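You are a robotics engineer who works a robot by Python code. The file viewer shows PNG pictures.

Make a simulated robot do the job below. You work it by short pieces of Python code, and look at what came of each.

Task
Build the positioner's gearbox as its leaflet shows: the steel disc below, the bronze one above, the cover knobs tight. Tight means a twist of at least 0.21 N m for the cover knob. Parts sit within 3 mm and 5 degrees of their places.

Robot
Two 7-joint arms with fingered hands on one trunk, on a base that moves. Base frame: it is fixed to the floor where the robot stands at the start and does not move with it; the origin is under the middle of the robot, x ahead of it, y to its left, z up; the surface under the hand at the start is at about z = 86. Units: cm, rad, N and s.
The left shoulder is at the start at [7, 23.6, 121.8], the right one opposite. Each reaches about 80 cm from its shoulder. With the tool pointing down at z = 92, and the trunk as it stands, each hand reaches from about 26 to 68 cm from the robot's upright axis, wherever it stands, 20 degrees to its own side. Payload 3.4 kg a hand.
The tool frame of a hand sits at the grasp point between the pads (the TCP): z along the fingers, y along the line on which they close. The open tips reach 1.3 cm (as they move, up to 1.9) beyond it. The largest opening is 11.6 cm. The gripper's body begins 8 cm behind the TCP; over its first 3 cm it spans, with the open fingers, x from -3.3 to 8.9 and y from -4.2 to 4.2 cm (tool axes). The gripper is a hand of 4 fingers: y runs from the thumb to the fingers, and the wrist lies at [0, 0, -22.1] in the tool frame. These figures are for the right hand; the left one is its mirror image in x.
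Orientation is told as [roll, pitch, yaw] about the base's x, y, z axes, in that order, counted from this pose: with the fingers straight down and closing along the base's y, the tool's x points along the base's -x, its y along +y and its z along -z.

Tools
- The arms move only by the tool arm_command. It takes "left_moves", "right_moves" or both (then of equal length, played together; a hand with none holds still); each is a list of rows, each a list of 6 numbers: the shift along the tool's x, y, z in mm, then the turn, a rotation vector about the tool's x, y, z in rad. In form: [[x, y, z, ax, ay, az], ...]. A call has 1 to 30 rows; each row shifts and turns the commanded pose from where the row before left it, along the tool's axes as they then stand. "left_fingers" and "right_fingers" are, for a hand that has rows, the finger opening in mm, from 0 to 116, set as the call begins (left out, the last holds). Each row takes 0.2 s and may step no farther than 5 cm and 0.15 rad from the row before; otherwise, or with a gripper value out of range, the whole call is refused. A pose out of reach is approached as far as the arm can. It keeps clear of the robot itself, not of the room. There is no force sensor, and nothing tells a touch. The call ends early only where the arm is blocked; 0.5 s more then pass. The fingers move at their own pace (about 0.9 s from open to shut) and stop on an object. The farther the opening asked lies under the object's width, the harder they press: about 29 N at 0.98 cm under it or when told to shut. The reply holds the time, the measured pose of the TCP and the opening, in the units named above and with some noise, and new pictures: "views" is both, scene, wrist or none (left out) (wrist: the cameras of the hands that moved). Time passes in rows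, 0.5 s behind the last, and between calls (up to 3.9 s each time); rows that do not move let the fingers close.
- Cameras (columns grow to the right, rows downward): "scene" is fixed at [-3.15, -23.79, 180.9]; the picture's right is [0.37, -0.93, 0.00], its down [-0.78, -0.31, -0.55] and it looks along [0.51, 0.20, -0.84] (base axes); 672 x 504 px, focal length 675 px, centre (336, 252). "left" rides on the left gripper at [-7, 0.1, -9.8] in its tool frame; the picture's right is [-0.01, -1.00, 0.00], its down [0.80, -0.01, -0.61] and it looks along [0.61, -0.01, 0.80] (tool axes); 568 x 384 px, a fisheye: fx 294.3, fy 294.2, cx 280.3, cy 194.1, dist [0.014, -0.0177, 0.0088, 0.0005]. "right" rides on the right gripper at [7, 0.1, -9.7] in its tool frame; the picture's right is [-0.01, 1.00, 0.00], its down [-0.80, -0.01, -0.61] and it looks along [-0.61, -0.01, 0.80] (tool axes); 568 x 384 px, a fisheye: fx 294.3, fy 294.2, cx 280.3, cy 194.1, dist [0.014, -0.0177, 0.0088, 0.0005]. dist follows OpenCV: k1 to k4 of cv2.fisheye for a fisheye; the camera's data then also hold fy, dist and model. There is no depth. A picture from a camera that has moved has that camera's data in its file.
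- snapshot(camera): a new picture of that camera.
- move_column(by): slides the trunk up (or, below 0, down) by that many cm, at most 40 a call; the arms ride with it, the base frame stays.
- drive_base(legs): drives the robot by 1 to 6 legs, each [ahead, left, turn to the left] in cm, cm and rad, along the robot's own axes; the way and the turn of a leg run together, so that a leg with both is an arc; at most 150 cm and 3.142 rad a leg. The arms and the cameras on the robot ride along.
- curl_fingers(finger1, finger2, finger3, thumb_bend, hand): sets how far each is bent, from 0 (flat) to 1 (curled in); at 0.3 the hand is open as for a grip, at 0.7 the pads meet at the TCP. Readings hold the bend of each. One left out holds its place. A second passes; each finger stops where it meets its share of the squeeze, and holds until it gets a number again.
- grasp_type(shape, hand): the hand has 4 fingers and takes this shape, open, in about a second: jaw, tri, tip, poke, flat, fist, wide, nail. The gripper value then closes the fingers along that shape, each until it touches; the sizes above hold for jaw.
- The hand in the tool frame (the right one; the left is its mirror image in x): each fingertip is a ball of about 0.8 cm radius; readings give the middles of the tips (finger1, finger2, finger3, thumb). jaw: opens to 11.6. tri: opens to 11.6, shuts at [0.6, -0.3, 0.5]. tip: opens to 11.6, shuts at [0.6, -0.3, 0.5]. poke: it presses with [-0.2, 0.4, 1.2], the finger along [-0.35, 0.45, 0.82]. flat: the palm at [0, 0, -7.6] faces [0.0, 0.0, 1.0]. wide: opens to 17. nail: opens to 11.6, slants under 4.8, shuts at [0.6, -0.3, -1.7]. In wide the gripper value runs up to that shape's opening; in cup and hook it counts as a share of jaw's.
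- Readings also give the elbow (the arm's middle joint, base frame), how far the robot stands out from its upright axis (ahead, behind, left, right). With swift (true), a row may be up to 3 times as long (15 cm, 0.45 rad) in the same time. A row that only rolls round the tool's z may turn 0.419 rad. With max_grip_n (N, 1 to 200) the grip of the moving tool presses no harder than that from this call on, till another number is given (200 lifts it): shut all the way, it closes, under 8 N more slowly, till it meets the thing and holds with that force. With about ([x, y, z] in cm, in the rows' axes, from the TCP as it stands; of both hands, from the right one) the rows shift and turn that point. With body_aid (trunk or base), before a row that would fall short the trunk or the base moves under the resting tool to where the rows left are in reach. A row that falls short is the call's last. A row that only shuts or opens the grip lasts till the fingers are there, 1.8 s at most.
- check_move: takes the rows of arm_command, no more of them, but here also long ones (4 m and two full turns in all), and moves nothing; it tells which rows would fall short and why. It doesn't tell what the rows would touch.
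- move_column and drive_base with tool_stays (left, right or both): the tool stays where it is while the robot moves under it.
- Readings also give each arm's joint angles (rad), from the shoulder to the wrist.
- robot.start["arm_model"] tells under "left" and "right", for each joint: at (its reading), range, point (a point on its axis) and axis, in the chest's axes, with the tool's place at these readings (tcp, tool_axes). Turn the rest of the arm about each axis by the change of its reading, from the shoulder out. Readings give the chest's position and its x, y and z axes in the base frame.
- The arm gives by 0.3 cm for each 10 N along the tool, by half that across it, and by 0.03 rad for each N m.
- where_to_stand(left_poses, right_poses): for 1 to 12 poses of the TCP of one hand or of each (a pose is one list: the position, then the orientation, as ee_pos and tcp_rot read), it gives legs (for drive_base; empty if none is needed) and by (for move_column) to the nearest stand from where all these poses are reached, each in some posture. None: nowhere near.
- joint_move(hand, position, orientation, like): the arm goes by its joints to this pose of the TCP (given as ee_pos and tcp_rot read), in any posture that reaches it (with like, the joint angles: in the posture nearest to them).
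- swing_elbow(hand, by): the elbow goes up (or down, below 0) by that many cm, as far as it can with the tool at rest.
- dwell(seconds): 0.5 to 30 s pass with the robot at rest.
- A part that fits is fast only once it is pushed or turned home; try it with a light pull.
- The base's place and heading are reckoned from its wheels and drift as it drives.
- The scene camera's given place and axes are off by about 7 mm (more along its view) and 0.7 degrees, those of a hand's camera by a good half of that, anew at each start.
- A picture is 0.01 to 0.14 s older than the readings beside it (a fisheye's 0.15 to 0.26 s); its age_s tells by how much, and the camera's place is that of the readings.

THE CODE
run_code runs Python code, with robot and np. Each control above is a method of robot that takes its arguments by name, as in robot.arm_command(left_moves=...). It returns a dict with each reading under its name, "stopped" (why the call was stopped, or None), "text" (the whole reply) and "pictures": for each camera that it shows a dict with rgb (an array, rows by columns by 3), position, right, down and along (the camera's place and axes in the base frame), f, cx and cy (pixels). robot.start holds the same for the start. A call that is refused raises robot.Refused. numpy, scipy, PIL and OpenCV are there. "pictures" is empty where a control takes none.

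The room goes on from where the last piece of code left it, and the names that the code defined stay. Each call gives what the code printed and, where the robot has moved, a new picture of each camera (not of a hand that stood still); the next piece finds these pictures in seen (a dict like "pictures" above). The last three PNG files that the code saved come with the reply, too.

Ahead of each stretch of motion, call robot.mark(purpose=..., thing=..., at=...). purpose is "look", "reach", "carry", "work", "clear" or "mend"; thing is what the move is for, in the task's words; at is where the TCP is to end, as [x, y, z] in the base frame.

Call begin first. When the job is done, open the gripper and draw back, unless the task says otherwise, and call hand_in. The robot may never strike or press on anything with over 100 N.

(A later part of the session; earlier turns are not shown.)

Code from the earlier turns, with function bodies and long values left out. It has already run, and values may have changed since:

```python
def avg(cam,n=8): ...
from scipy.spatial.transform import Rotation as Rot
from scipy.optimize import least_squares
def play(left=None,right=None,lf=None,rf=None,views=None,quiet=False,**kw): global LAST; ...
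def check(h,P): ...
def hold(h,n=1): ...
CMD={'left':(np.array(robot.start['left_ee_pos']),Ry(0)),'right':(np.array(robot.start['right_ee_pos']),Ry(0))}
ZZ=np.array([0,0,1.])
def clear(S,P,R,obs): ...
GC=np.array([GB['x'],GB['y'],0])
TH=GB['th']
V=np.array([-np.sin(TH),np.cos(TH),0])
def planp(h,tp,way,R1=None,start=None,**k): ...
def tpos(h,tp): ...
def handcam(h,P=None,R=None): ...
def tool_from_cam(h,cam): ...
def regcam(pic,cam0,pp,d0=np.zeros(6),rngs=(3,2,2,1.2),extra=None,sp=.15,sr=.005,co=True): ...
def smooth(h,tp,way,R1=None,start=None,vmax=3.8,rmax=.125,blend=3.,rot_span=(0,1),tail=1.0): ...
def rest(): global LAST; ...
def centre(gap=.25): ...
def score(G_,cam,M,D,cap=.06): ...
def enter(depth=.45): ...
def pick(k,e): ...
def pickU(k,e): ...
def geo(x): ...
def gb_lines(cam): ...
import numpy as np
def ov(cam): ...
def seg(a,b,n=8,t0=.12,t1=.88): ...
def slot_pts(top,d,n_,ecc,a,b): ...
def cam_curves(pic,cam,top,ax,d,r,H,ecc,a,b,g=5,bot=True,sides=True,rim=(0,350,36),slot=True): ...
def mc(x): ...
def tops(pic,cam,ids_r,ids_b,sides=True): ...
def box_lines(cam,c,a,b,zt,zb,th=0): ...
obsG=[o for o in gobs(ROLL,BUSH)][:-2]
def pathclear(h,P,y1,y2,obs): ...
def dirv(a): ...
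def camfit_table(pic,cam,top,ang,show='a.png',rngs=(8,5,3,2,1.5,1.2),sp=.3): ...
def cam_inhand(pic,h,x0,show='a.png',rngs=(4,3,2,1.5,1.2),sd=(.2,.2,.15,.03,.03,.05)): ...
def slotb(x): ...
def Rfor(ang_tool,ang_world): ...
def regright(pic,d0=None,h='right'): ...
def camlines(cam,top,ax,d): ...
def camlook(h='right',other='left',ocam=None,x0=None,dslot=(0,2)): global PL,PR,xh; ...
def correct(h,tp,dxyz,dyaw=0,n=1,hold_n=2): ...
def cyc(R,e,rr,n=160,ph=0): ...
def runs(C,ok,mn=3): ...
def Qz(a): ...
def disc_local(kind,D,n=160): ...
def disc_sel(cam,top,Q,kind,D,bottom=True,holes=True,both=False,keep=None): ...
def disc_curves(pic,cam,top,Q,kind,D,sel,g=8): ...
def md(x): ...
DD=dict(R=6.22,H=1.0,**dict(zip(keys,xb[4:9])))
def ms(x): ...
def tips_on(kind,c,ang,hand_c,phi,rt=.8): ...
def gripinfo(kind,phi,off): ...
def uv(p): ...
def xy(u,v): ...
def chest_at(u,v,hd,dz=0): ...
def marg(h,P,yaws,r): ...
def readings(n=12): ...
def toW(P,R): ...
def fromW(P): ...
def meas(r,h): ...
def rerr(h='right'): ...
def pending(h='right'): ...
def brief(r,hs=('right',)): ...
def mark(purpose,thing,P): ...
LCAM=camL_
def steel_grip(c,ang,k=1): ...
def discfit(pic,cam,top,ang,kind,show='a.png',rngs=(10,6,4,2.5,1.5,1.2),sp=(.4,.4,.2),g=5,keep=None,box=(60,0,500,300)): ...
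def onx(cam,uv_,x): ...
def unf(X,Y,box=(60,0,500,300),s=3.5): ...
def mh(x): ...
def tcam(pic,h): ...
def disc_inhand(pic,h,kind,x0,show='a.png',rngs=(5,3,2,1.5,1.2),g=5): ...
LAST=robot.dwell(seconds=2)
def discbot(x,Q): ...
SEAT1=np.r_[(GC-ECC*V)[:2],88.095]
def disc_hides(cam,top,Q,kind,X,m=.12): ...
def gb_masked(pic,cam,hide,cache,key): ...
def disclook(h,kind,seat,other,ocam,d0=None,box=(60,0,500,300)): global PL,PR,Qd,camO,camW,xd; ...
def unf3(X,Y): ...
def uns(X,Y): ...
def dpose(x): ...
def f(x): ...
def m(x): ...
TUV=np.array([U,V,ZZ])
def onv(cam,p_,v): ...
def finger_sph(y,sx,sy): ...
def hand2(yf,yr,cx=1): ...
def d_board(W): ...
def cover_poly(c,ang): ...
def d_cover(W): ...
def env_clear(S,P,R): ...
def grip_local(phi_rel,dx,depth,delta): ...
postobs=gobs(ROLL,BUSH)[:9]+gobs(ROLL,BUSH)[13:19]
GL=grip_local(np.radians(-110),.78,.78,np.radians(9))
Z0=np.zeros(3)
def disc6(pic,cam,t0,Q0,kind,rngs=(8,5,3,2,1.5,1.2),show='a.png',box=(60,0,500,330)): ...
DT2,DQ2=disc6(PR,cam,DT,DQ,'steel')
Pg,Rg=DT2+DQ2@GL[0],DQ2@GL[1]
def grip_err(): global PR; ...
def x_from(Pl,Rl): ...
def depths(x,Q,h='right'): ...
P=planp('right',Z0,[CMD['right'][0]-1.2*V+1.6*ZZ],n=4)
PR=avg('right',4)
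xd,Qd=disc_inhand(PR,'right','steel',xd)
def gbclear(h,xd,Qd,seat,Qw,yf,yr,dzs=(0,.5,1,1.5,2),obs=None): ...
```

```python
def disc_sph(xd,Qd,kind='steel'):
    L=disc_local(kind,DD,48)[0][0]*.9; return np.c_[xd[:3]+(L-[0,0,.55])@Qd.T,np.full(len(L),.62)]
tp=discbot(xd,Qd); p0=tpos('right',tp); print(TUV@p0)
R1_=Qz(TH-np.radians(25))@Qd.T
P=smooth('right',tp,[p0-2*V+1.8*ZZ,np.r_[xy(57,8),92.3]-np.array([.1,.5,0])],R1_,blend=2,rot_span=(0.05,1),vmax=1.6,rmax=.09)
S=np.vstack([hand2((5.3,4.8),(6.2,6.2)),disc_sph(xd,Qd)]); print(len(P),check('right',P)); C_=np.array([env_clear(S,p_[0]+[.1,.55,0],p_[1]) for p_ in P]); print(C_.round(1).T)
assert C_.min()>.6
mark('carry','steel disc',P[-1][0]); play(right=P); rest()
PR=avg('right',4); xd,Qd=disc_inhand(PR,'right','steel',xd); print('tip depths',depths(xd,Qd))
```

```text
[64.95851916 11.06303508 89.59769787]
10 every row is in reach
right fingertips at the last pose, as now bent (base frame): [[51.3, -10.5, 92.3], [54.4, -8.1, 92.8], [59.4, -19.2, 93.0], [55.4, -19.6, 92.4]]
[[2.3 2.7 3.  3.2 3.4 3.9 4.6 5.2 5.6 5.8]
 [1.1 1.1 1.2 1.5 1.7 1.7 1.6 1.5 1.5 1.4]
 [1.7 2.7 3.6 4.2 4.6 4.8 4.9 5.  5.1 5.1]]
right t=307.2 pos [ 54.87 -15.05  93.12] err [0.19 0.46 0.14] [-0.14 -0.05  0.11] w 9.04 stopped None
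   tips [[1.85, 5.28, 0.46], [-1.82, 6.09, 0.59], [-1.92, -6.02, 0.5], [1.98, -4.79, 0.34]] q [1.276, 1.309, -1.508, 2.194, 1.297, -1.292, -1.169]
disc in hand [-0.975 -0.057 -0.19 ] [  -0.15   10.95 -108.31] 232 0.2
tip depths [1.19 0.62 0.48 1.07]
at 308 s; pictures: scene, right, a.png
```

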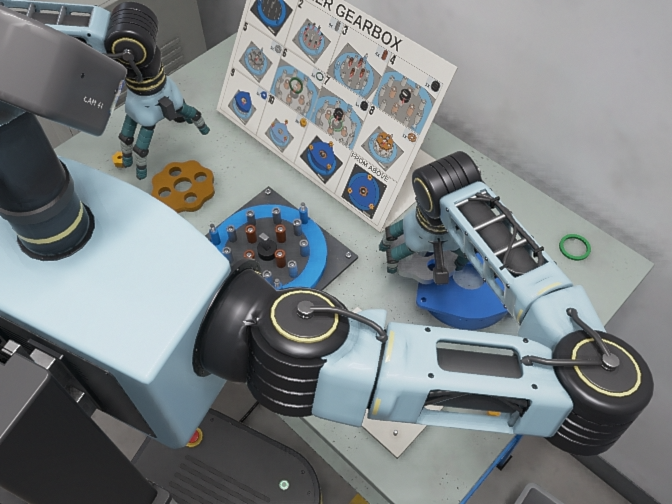

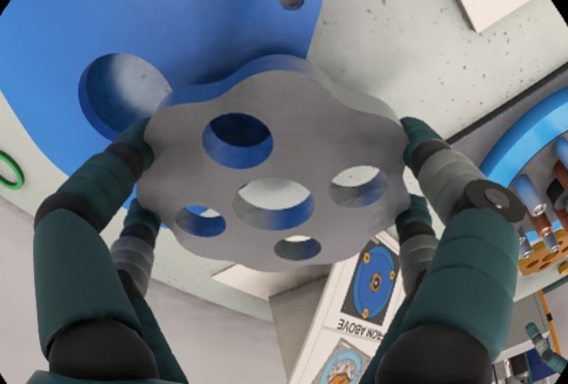

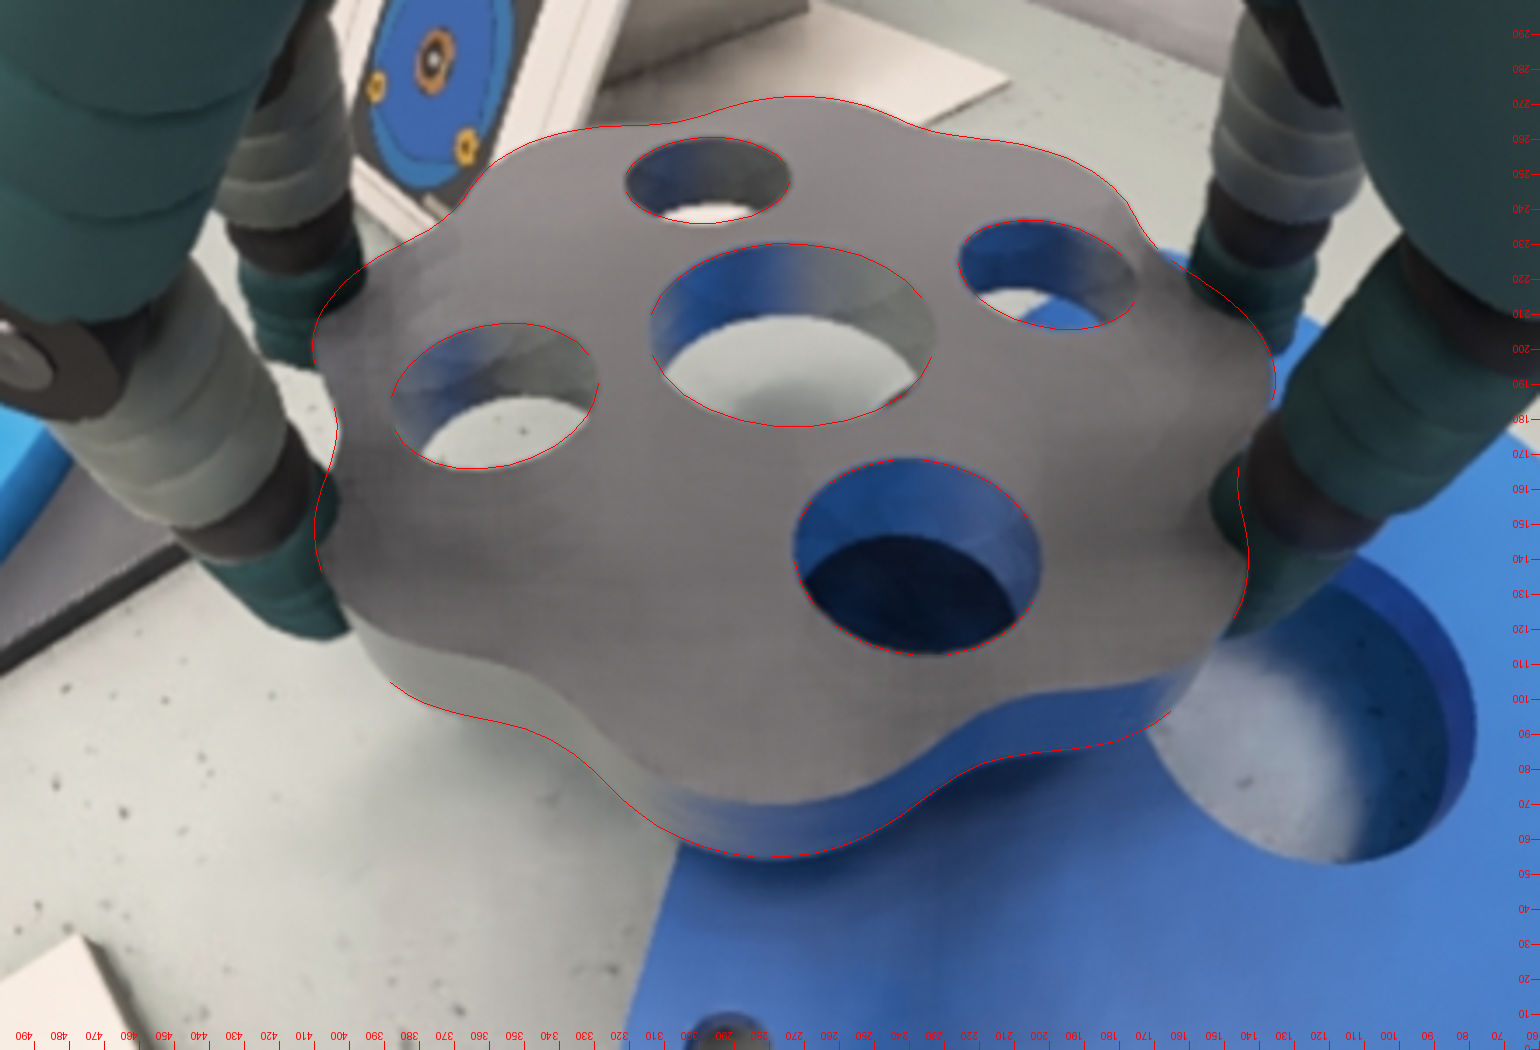

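```python
tp=discbot(xd,Qd); p0=tpos('right',tp); Qw=Qz(TH-np.pi); R1_=Qw@Qd.T
print(np.degrees(Rot.from_matrix(R1_@CMD['right'][1].T).as_rotvec()),gbclear('right',xd,Qd,SEAT1,Qw,(5.25,4.8),(6.1,6.1)))
tgt=np.r_[SEAT1[:2],92.2]-np.array([.1,.3,0])
P=smooth('right',tp,[np.r_[xy(54.5,12),94.2],np.r_[xy(50,20),94.6],np.r_[tgt[:2],94.6],tgt],R1_,blend=2,rot_span=(0,.88),vmax=2.0,rmax=.14)
S=np.vstack([hand2((5.3,4.8),(6.2,6.2)),disc_sph(xd,Qd)]); print(len(P),check('right',P)); C_=np.array([np.r_[env_clear(S,p_[0]+[.1,.4,0],p_[1]),clear(S[:-48],p_[0]+[.1,.3,0],p_[1],obsG)] for p_ in P]); print(C_.round(1).T)
print(np.array([np.r_[TUV@(p_[0]+p_[1]@tp)] for p_ in P]).round(1).T)
```

```text
[  -0.52368013   -0.35350957 -154.80536644] (np.float64(0.9569869784927355), [0.18, 0.18, 0.18, 0.18, 0.18])
25 every row is in reach
right fingertips at the last pose, as now bent (base frame): [[55.1, 8.6, 92.2], [53.4, 5.2, 92.8], [44.2, 13.1, 92.9], [47.6, 15.2, 92.3]]
[[ 5.6  5.2  4.8  4.6  4.5  4.5  4.5  4.7  5.   5.4  5.9  6.4  6.6  7.   7.5  8.1  8.8  9.7 10.6 11.3 11.9 12.2 11.9 11.7 11.6]
 [ 1.6  1.9  2.4  2.8  3.3  4.1  4.4  5.1  6.   7.   8.1  9.1 10.  11.  12.1 13.3 14.4 15.3 16.4 17.5 18.1 18.8 18.9 18.8 18.8]
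 [ 5.3  5.6  6.1  6.5  6.8  7.   7.2  7.2  7.3  7.3  7.4  7.4  7.4  7.5  7.5  7.5  7.5  7.5  7.5  7.5  7.4  6.7  5.8  5.3  5.1]
 [10.9 10.2  9.5  8.4  7.2  6.3  5.5  5.1  4.9  4.   3.2  2.5  2.1  1.7  1.4  1.2  1.   0.9  0.9  1.   1.3  1.5  1.   0.5  0.4]]
[[56.9 56.4 55.9 55.3 54.7 54.1 53.5 52.9 52.4 51.8 51.2 50.5 49.9 49.  48.1 47.2 46.4 45.5 44.6 43.7 42.8 42.1 41.9 41.9 41.9]
 [ 7.9  8.6  9.6 10.6 11.7 12.6 13.7 14.8 15.8 16.9 17.9 19.  19.9 20.8 21.7 22.5 23.3 24.1 24.9 25.8 26.5 27.2 27.4 27.4 27.4]
 [92.4 92.7 93.2 93.6 94.  94.2 94.3 94.3 94.4 94.4 94.5 94.5 94.6 94.6 94.6 94.6 94.6 94.6 94.6 94.6 94.5 93.8 92.9 92.4 92.2]]
at 308 s; pictures: scene
```

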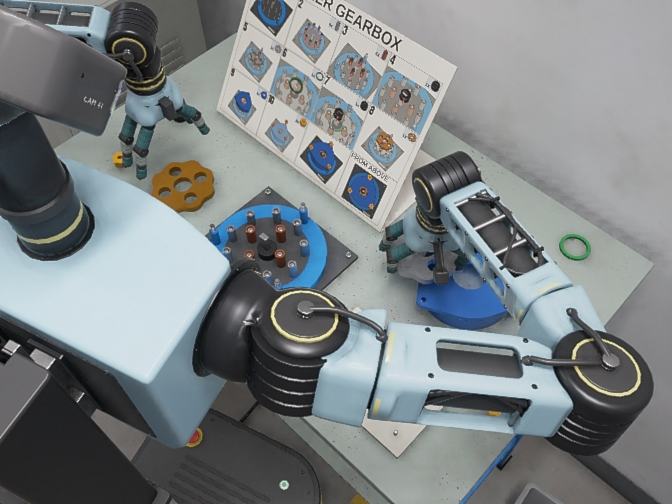

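```python
mark('carry','steel disc',P[-1][0]); play(right=P+[P[-1]]); rest(); print(rerr().round(2))
PL=avg('left',6); xl,il,LCAM=regcam(PL,LCAM,GC+90*ZZ,rngs=(2,1.5,1.5,1.2),sp=.06,sr=.002); print(xl.round(3),il['n'])
e,yaw,Q,x=disclook('right','steel',SEAT1,'left',LCAM); print('tip depths',depths(xd,Qd))
```

```text
right t=313.5 pos [49.84 10.23 92.99] err [-0.03  0.52  0.06] [ 0.03 -0.07  0.25] w 9.04 stopped None
   tips [[1.92, 5.11, 0.54], [-1.82, 6.09, 0.59], [-1.92, -6.02, 0.5], [1.95, -4.82, 0.37]] q [1.309, 0.278, -1.588, 1.833, 1.428, -1.724, 2.189]
[-0.01  0.49  0.06]
[ 0.023  0.087 -0.004 -0.001 -0.     0.   ] 243
disc in hand [-0.968 -0.052 -0.127] [   0.04   11.47 -108.37] 232 0.2
reg [-0.083 -0.021 -0.049 -0.003  0.002 -0.002] 110 0.29
disc bottom - seat: U -0.240 V 0.086  z 4.057 (1.00 over rollers) yaw 0.20 tilt [-0.01 -0.42]
tip depths [1.22 0.53 0.43 1.07]
at 314 s; pictures: scene, right, a.png, b.png
```

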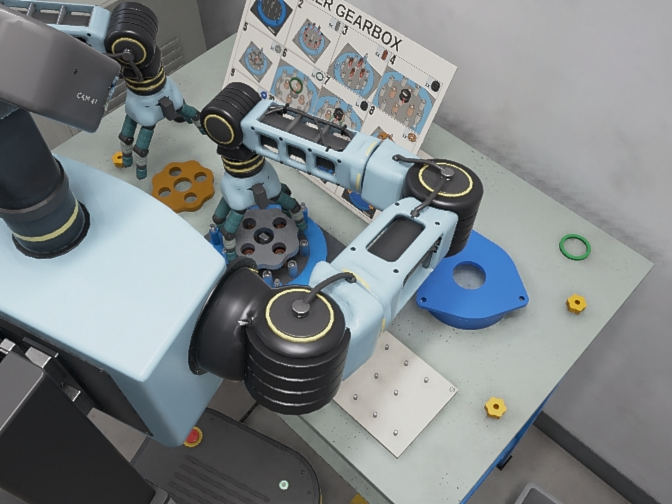

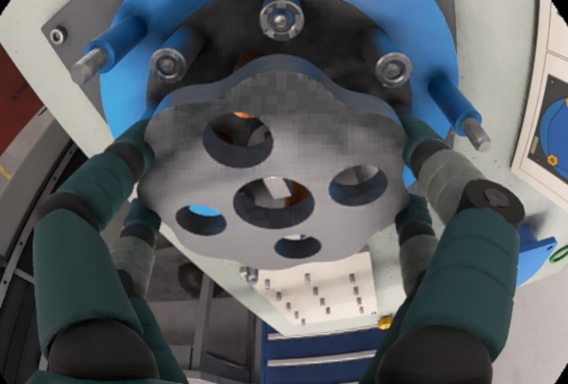

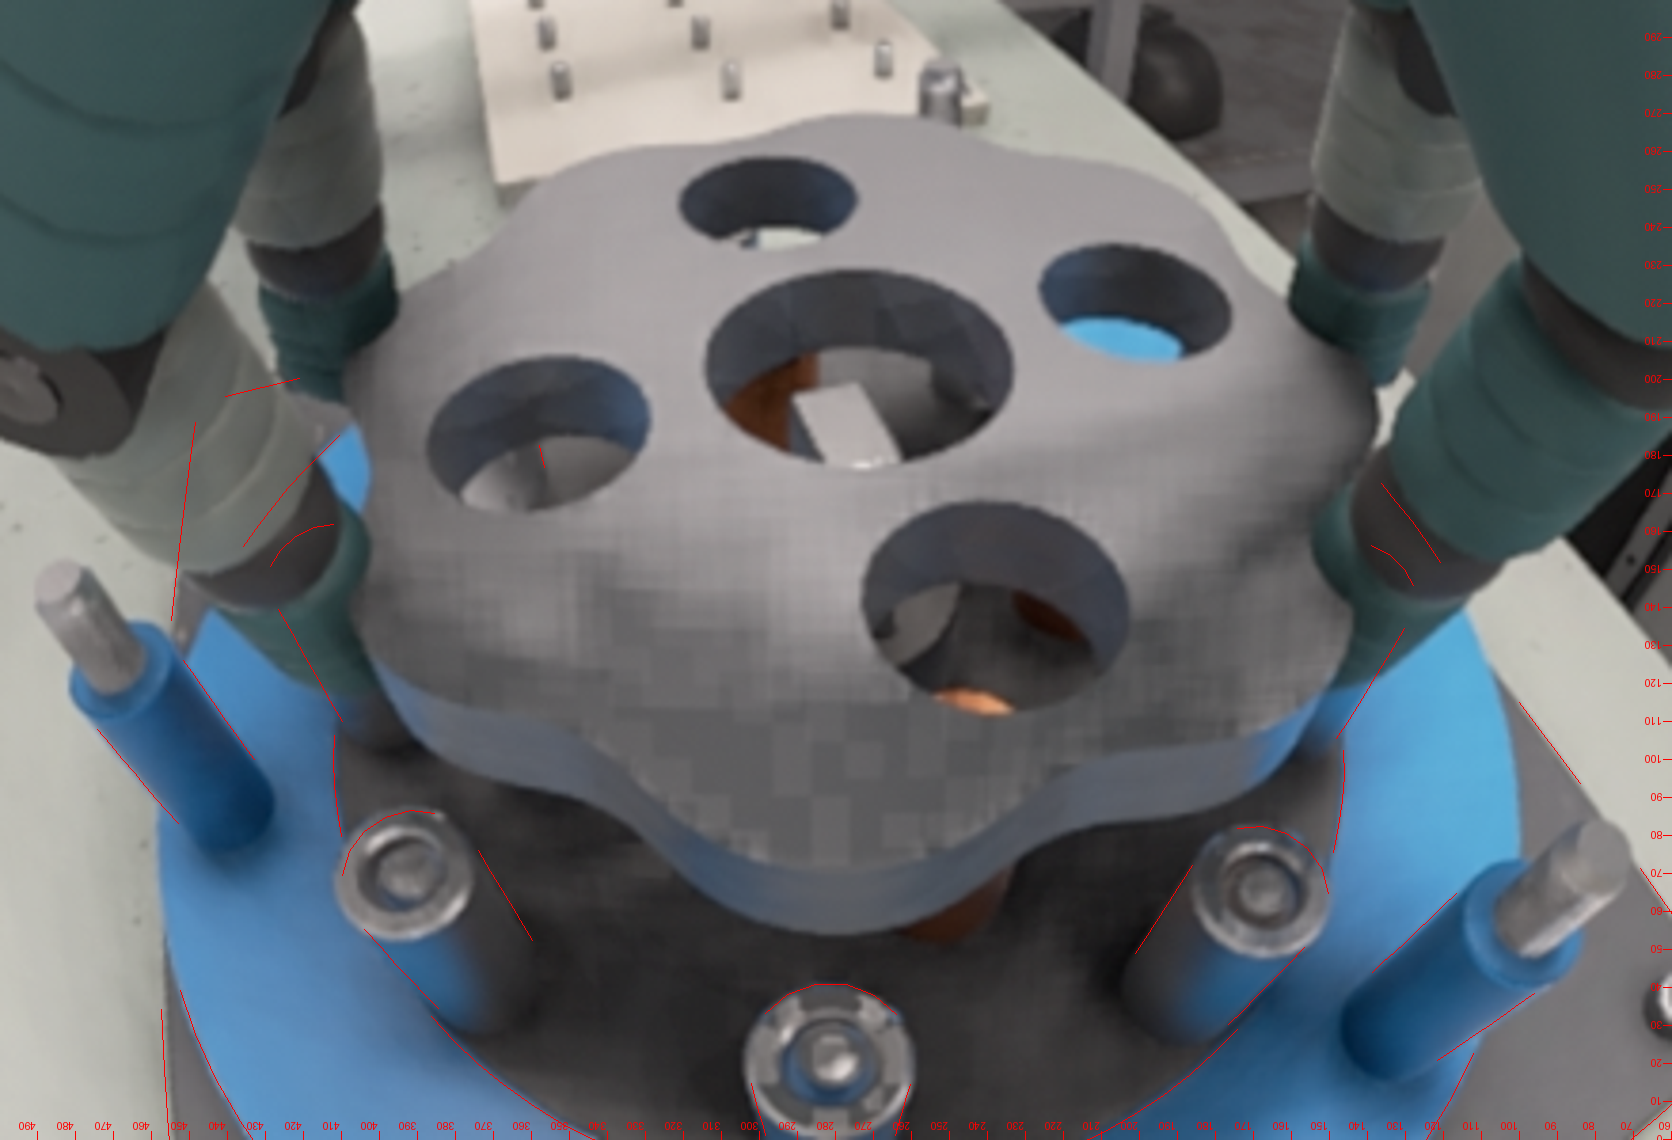

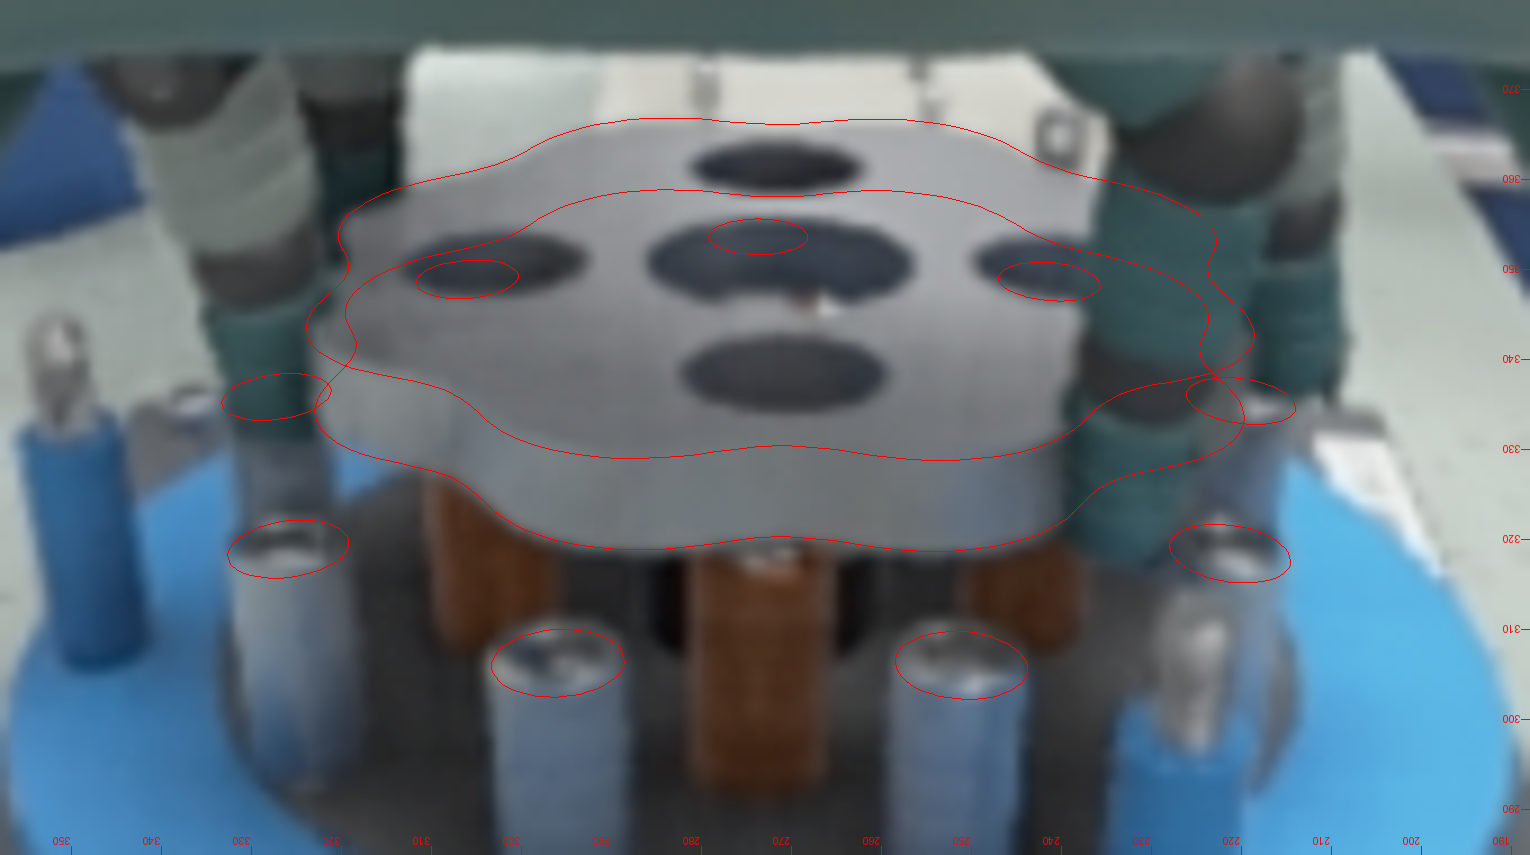

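```python
def disc_correct(h,e,yaw,Q,dz,n=2,gain=1.):
    tp=discbot(xd,Qd); w=np.cross(Q[:,2],ZZ)+np.array([0,0,-np.radians(yaw)]); R1_=Rot.from_rotvec(w).as_matrix()@CMD[h][1]
    P=planp(h,tp,[tpos(h,tp)+np.array([-gain*e[0],-gain*e[1],dz])],R1_,n=n); play(**{h:P+[P[-1]]},quiet=True); rest(); print('reading err',rerr(h).round(2))
disc_correct('right',e,yaw,Q,-.68)
e,yaw,Q,x=disclook('right','steel',SEAT1,'left',LCAM); print('tip depths',depths(xd,Qd))
```

```text
reading err [0.05 0.6  0.1 ]
disc in hand [-0.969 -0.055 -0.127] [  -0.     11.32 -108.39] 224 0.22
reg [-0.098 -0.177 -0.128  0.006 -0.003 -0.002] 118 0.3
disc bottom - seat: U 0.053 V -0.024  z 3.326 (0.27 over rollers) yaw -0.22 tilt [-0.18 -0.3 ]
tip depths [1.22 0.54 0.43 1.06]
at 316 s; pictures: scene, right, a.png, b.png
```

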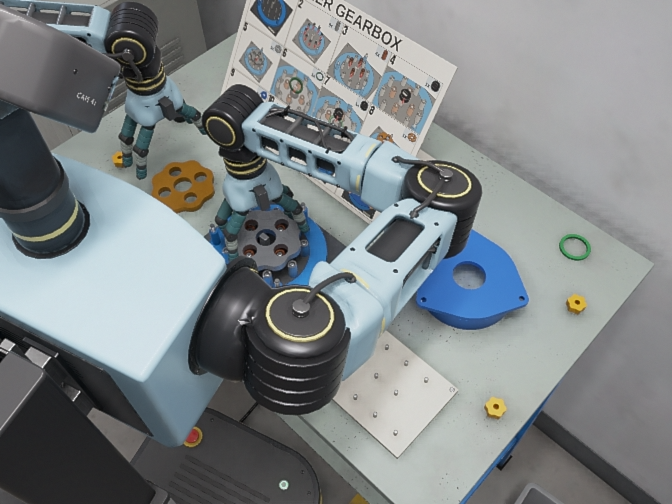

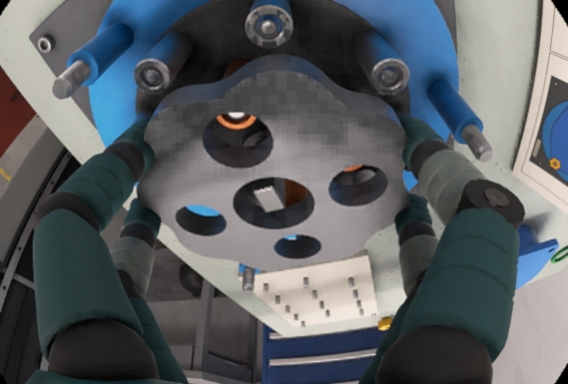

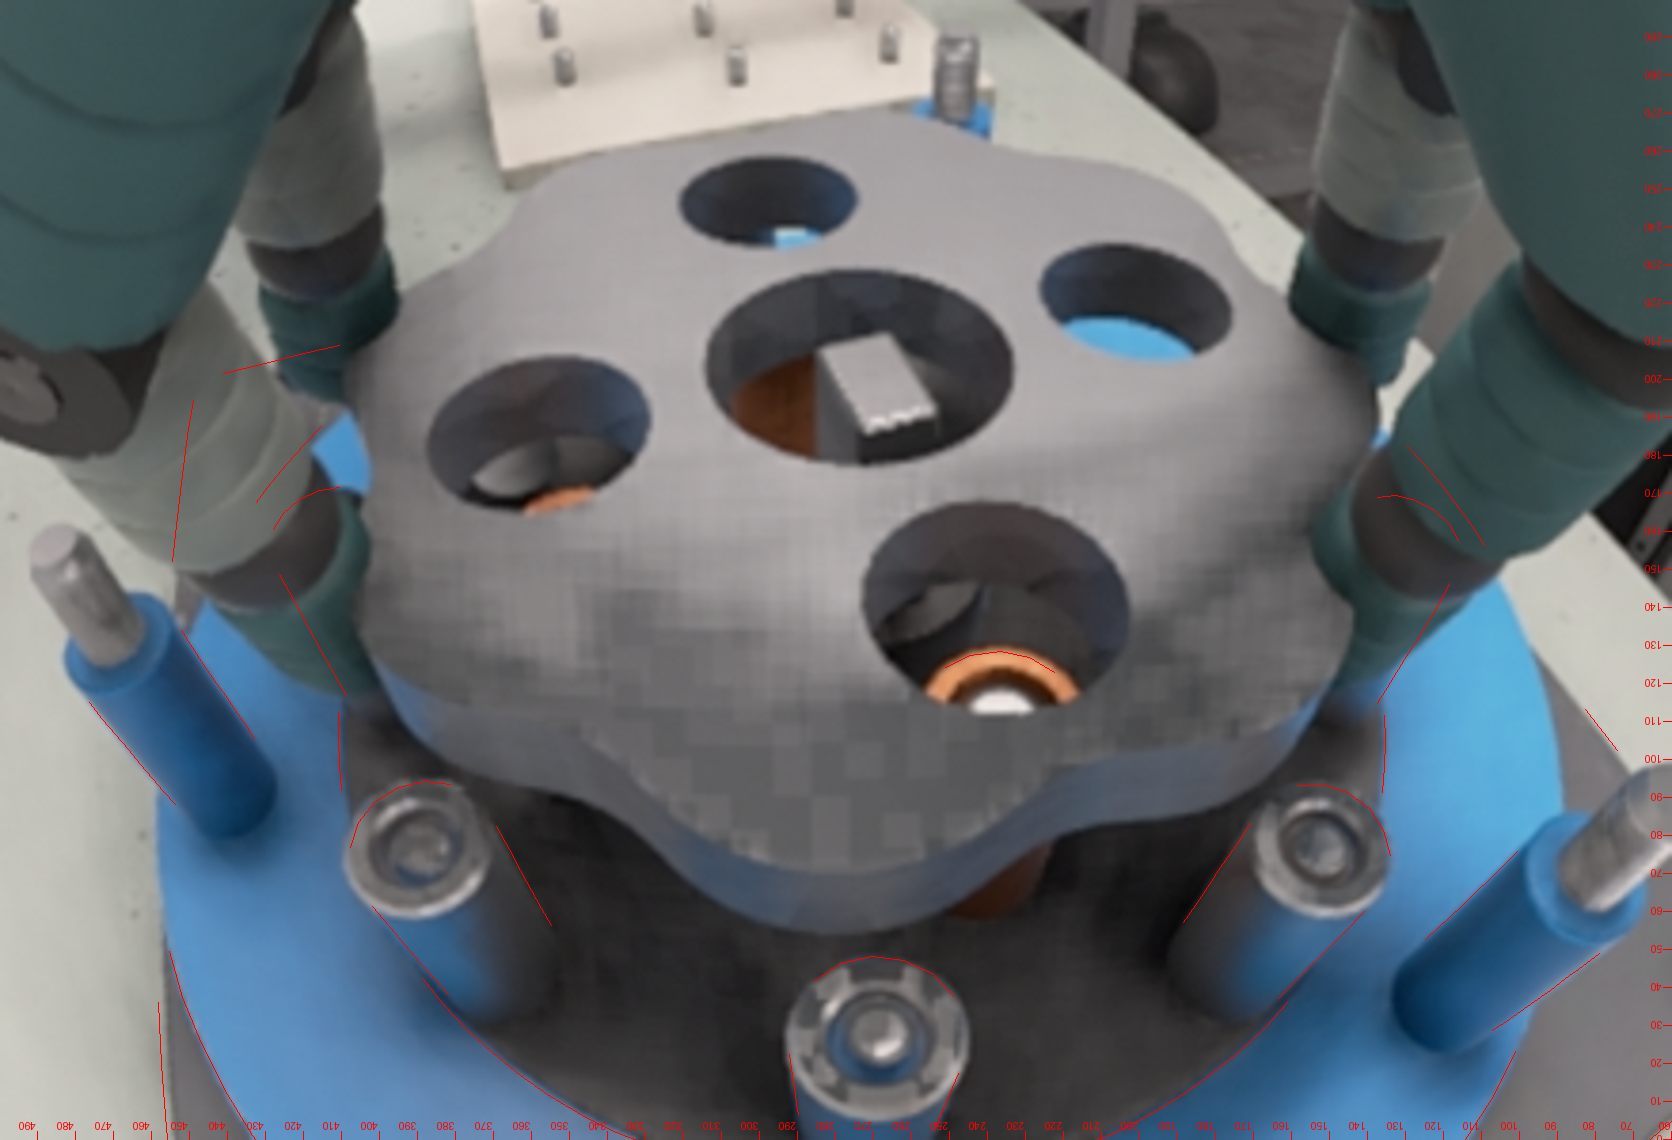

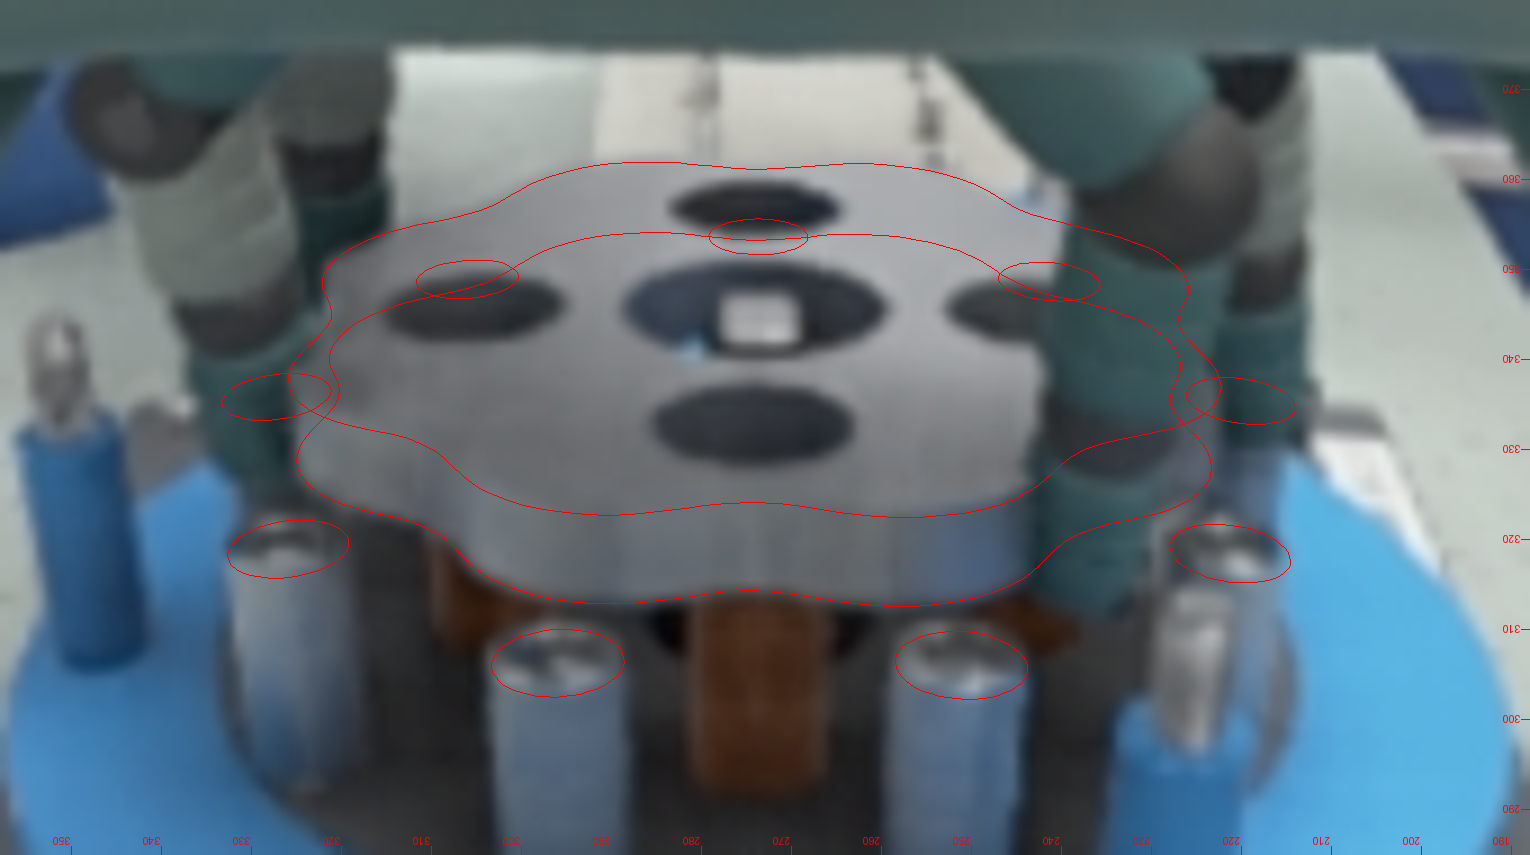

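```python
tp=discbot(xd,Qd); p1=tpos('right',tp)-.6*np.array([e[0],e[1],0])
R1_=Rot.from_rotvec(.5*np.cross(Q[:,2],ZZ)+[0,0,np.radians(.15)]).as_matrix()@CMD['right'][1]
P=planp('right',tp,[p1-.08*ZZ],R1_,n=1); P+=planp('right',tp,[p1-.8*ZZ],n=3,ease=False,start=P[-1]); play(right=P+[P[-1]],quiet=True); rest(); print(rerr().round(2))
e,yaw,Q,x=disclook('right','steel',SEAT1,'left',LCAM); print('tip depths',depths(xd,Qd))
```

```text
[0.04 0.43 0.02]
disc in hand [-0.97  -0.056 -0.13 ] [   0.07   11.32 -108.35] 214 0.21
reg [-0.106  0.01  -0.155  0.006 -0.005 -0.002] 153 0.34
disc bottom - seat: U -0.004 V 0.007  z 2.420 (-0.63 over rollers) yaw -0.29 tilt [-0.1  -0.42]
tip depths [1.22 0.53 0.44 1.07]
at 318 s; pictures: scene, right, a.png, b.png
```

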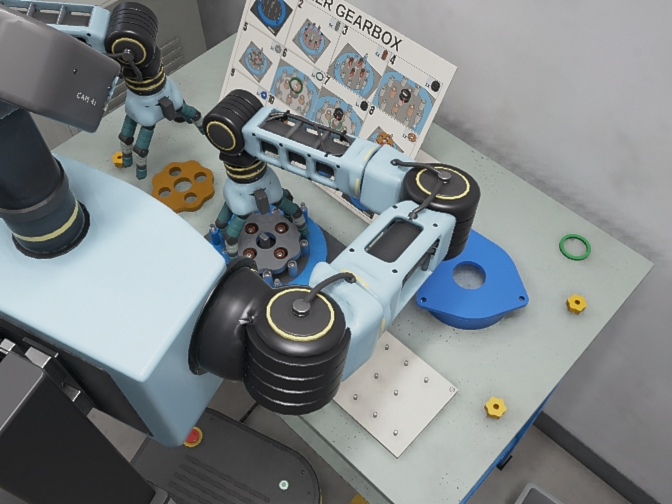

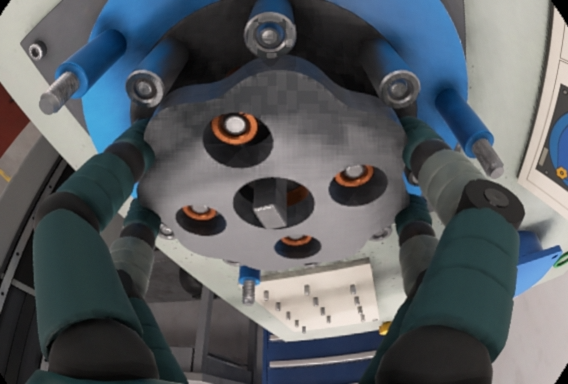

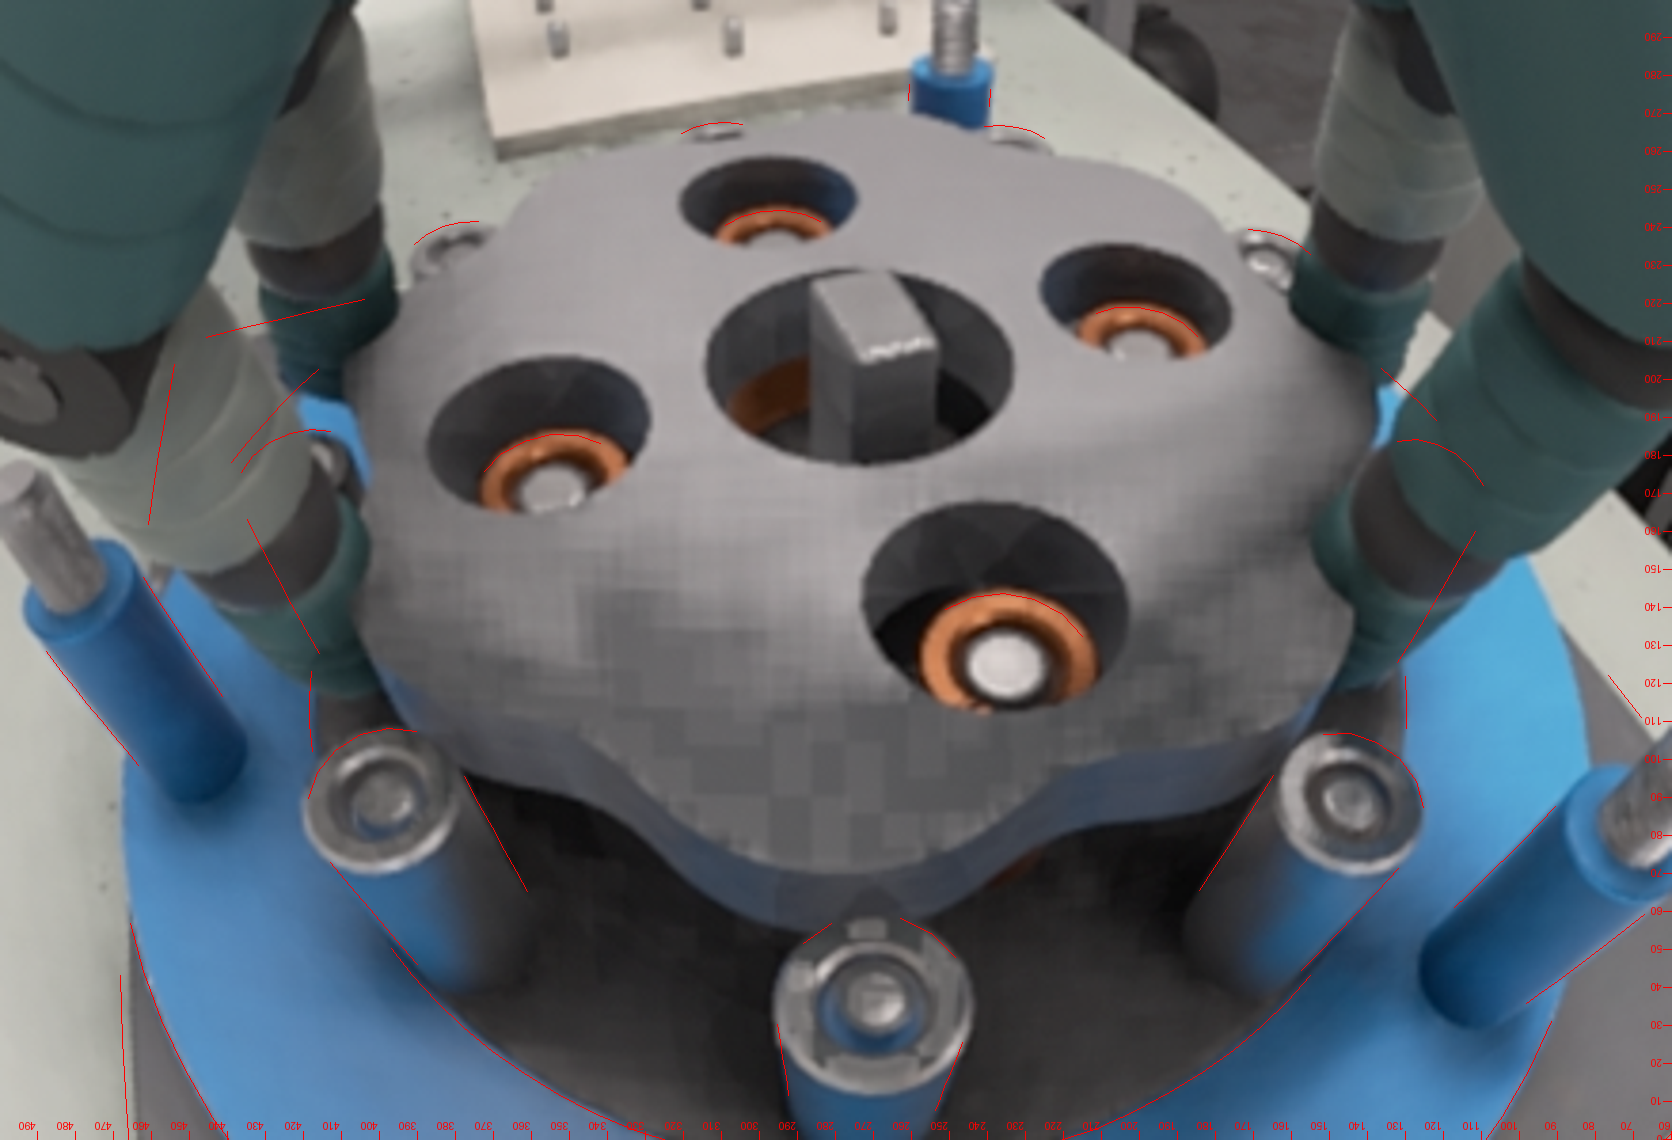

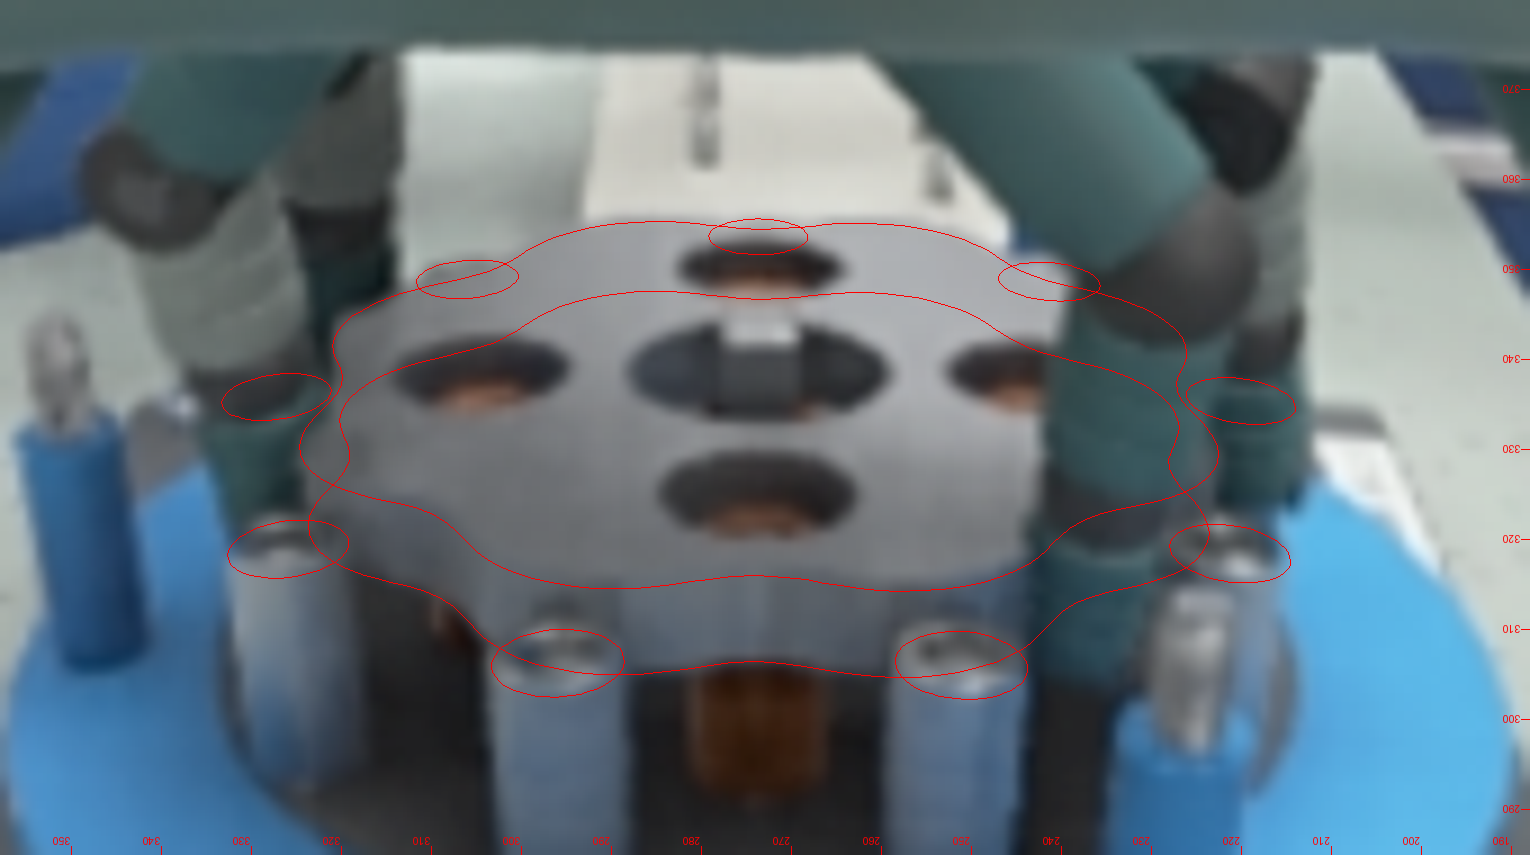

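```python
tp=discbot(xd,Qd); P=planp('right',tp,[tpos('right',tp)-1.38*ZZ],n=5); mark('carry','steel disc',P[-1][0]); play(right=P+[P[-1]],quiet=True); rest(); print(rerr().round(2))
e,yaw,Q,x=disclook('right','steel',SEAT1,'left',LCAM); print('tip depths',depths(xd,Qd))
Pf,Rf=tool_from_cam('right',camW)
for y in(6.2,6.4,6.6,6.8): print(y,[round(float(clear(finger_sph(y,sx,sy),Pf,Rf,postobs)),2) for sx,sy in((1.9,1),(1.9,-1),(-1.9,1),(-1.9,-1))])
print(tips_on('steel',np.zeros(2),np.radians(xd[5]*-57.3),-np.array([xd[0],-xd[1]]),0).round(2))
```

```text
[0.04 0.49 0.05]
disc in hand [-0.973 -0.055 -0.107] [   0.07   11.11 -108.4 ] 204 0.2
reg [-0.124  0.01  -0.096  0.007 -0.004 -0.002] 171 0.34
disc bottom - seat: U -0.047 V 0.044  z 1.108 (-1.95 over rollers) yaw -0.23 tilt [ 0.01 -0.22]
tip depths [1.19 0.51 0.42 1.04]
6.2 [0.02, -0.28, 0.28, 0.31]
6.4 [0.05, -0.26, 0.28, 0.39]
6.6 [-0.01, -0.21, 0.29, 0.49]
6.8 [-0.21, -0.11, 0.32, 0.58]
[[  1.9    5.31  12.21]
 [  1.9   -5.52   7.65]
 [ -1.9    6.3  -26.67]
 [ -1.9   -6.4  -14.22]]
at 320 s; pictures: scene, right, a.png, b.png
```

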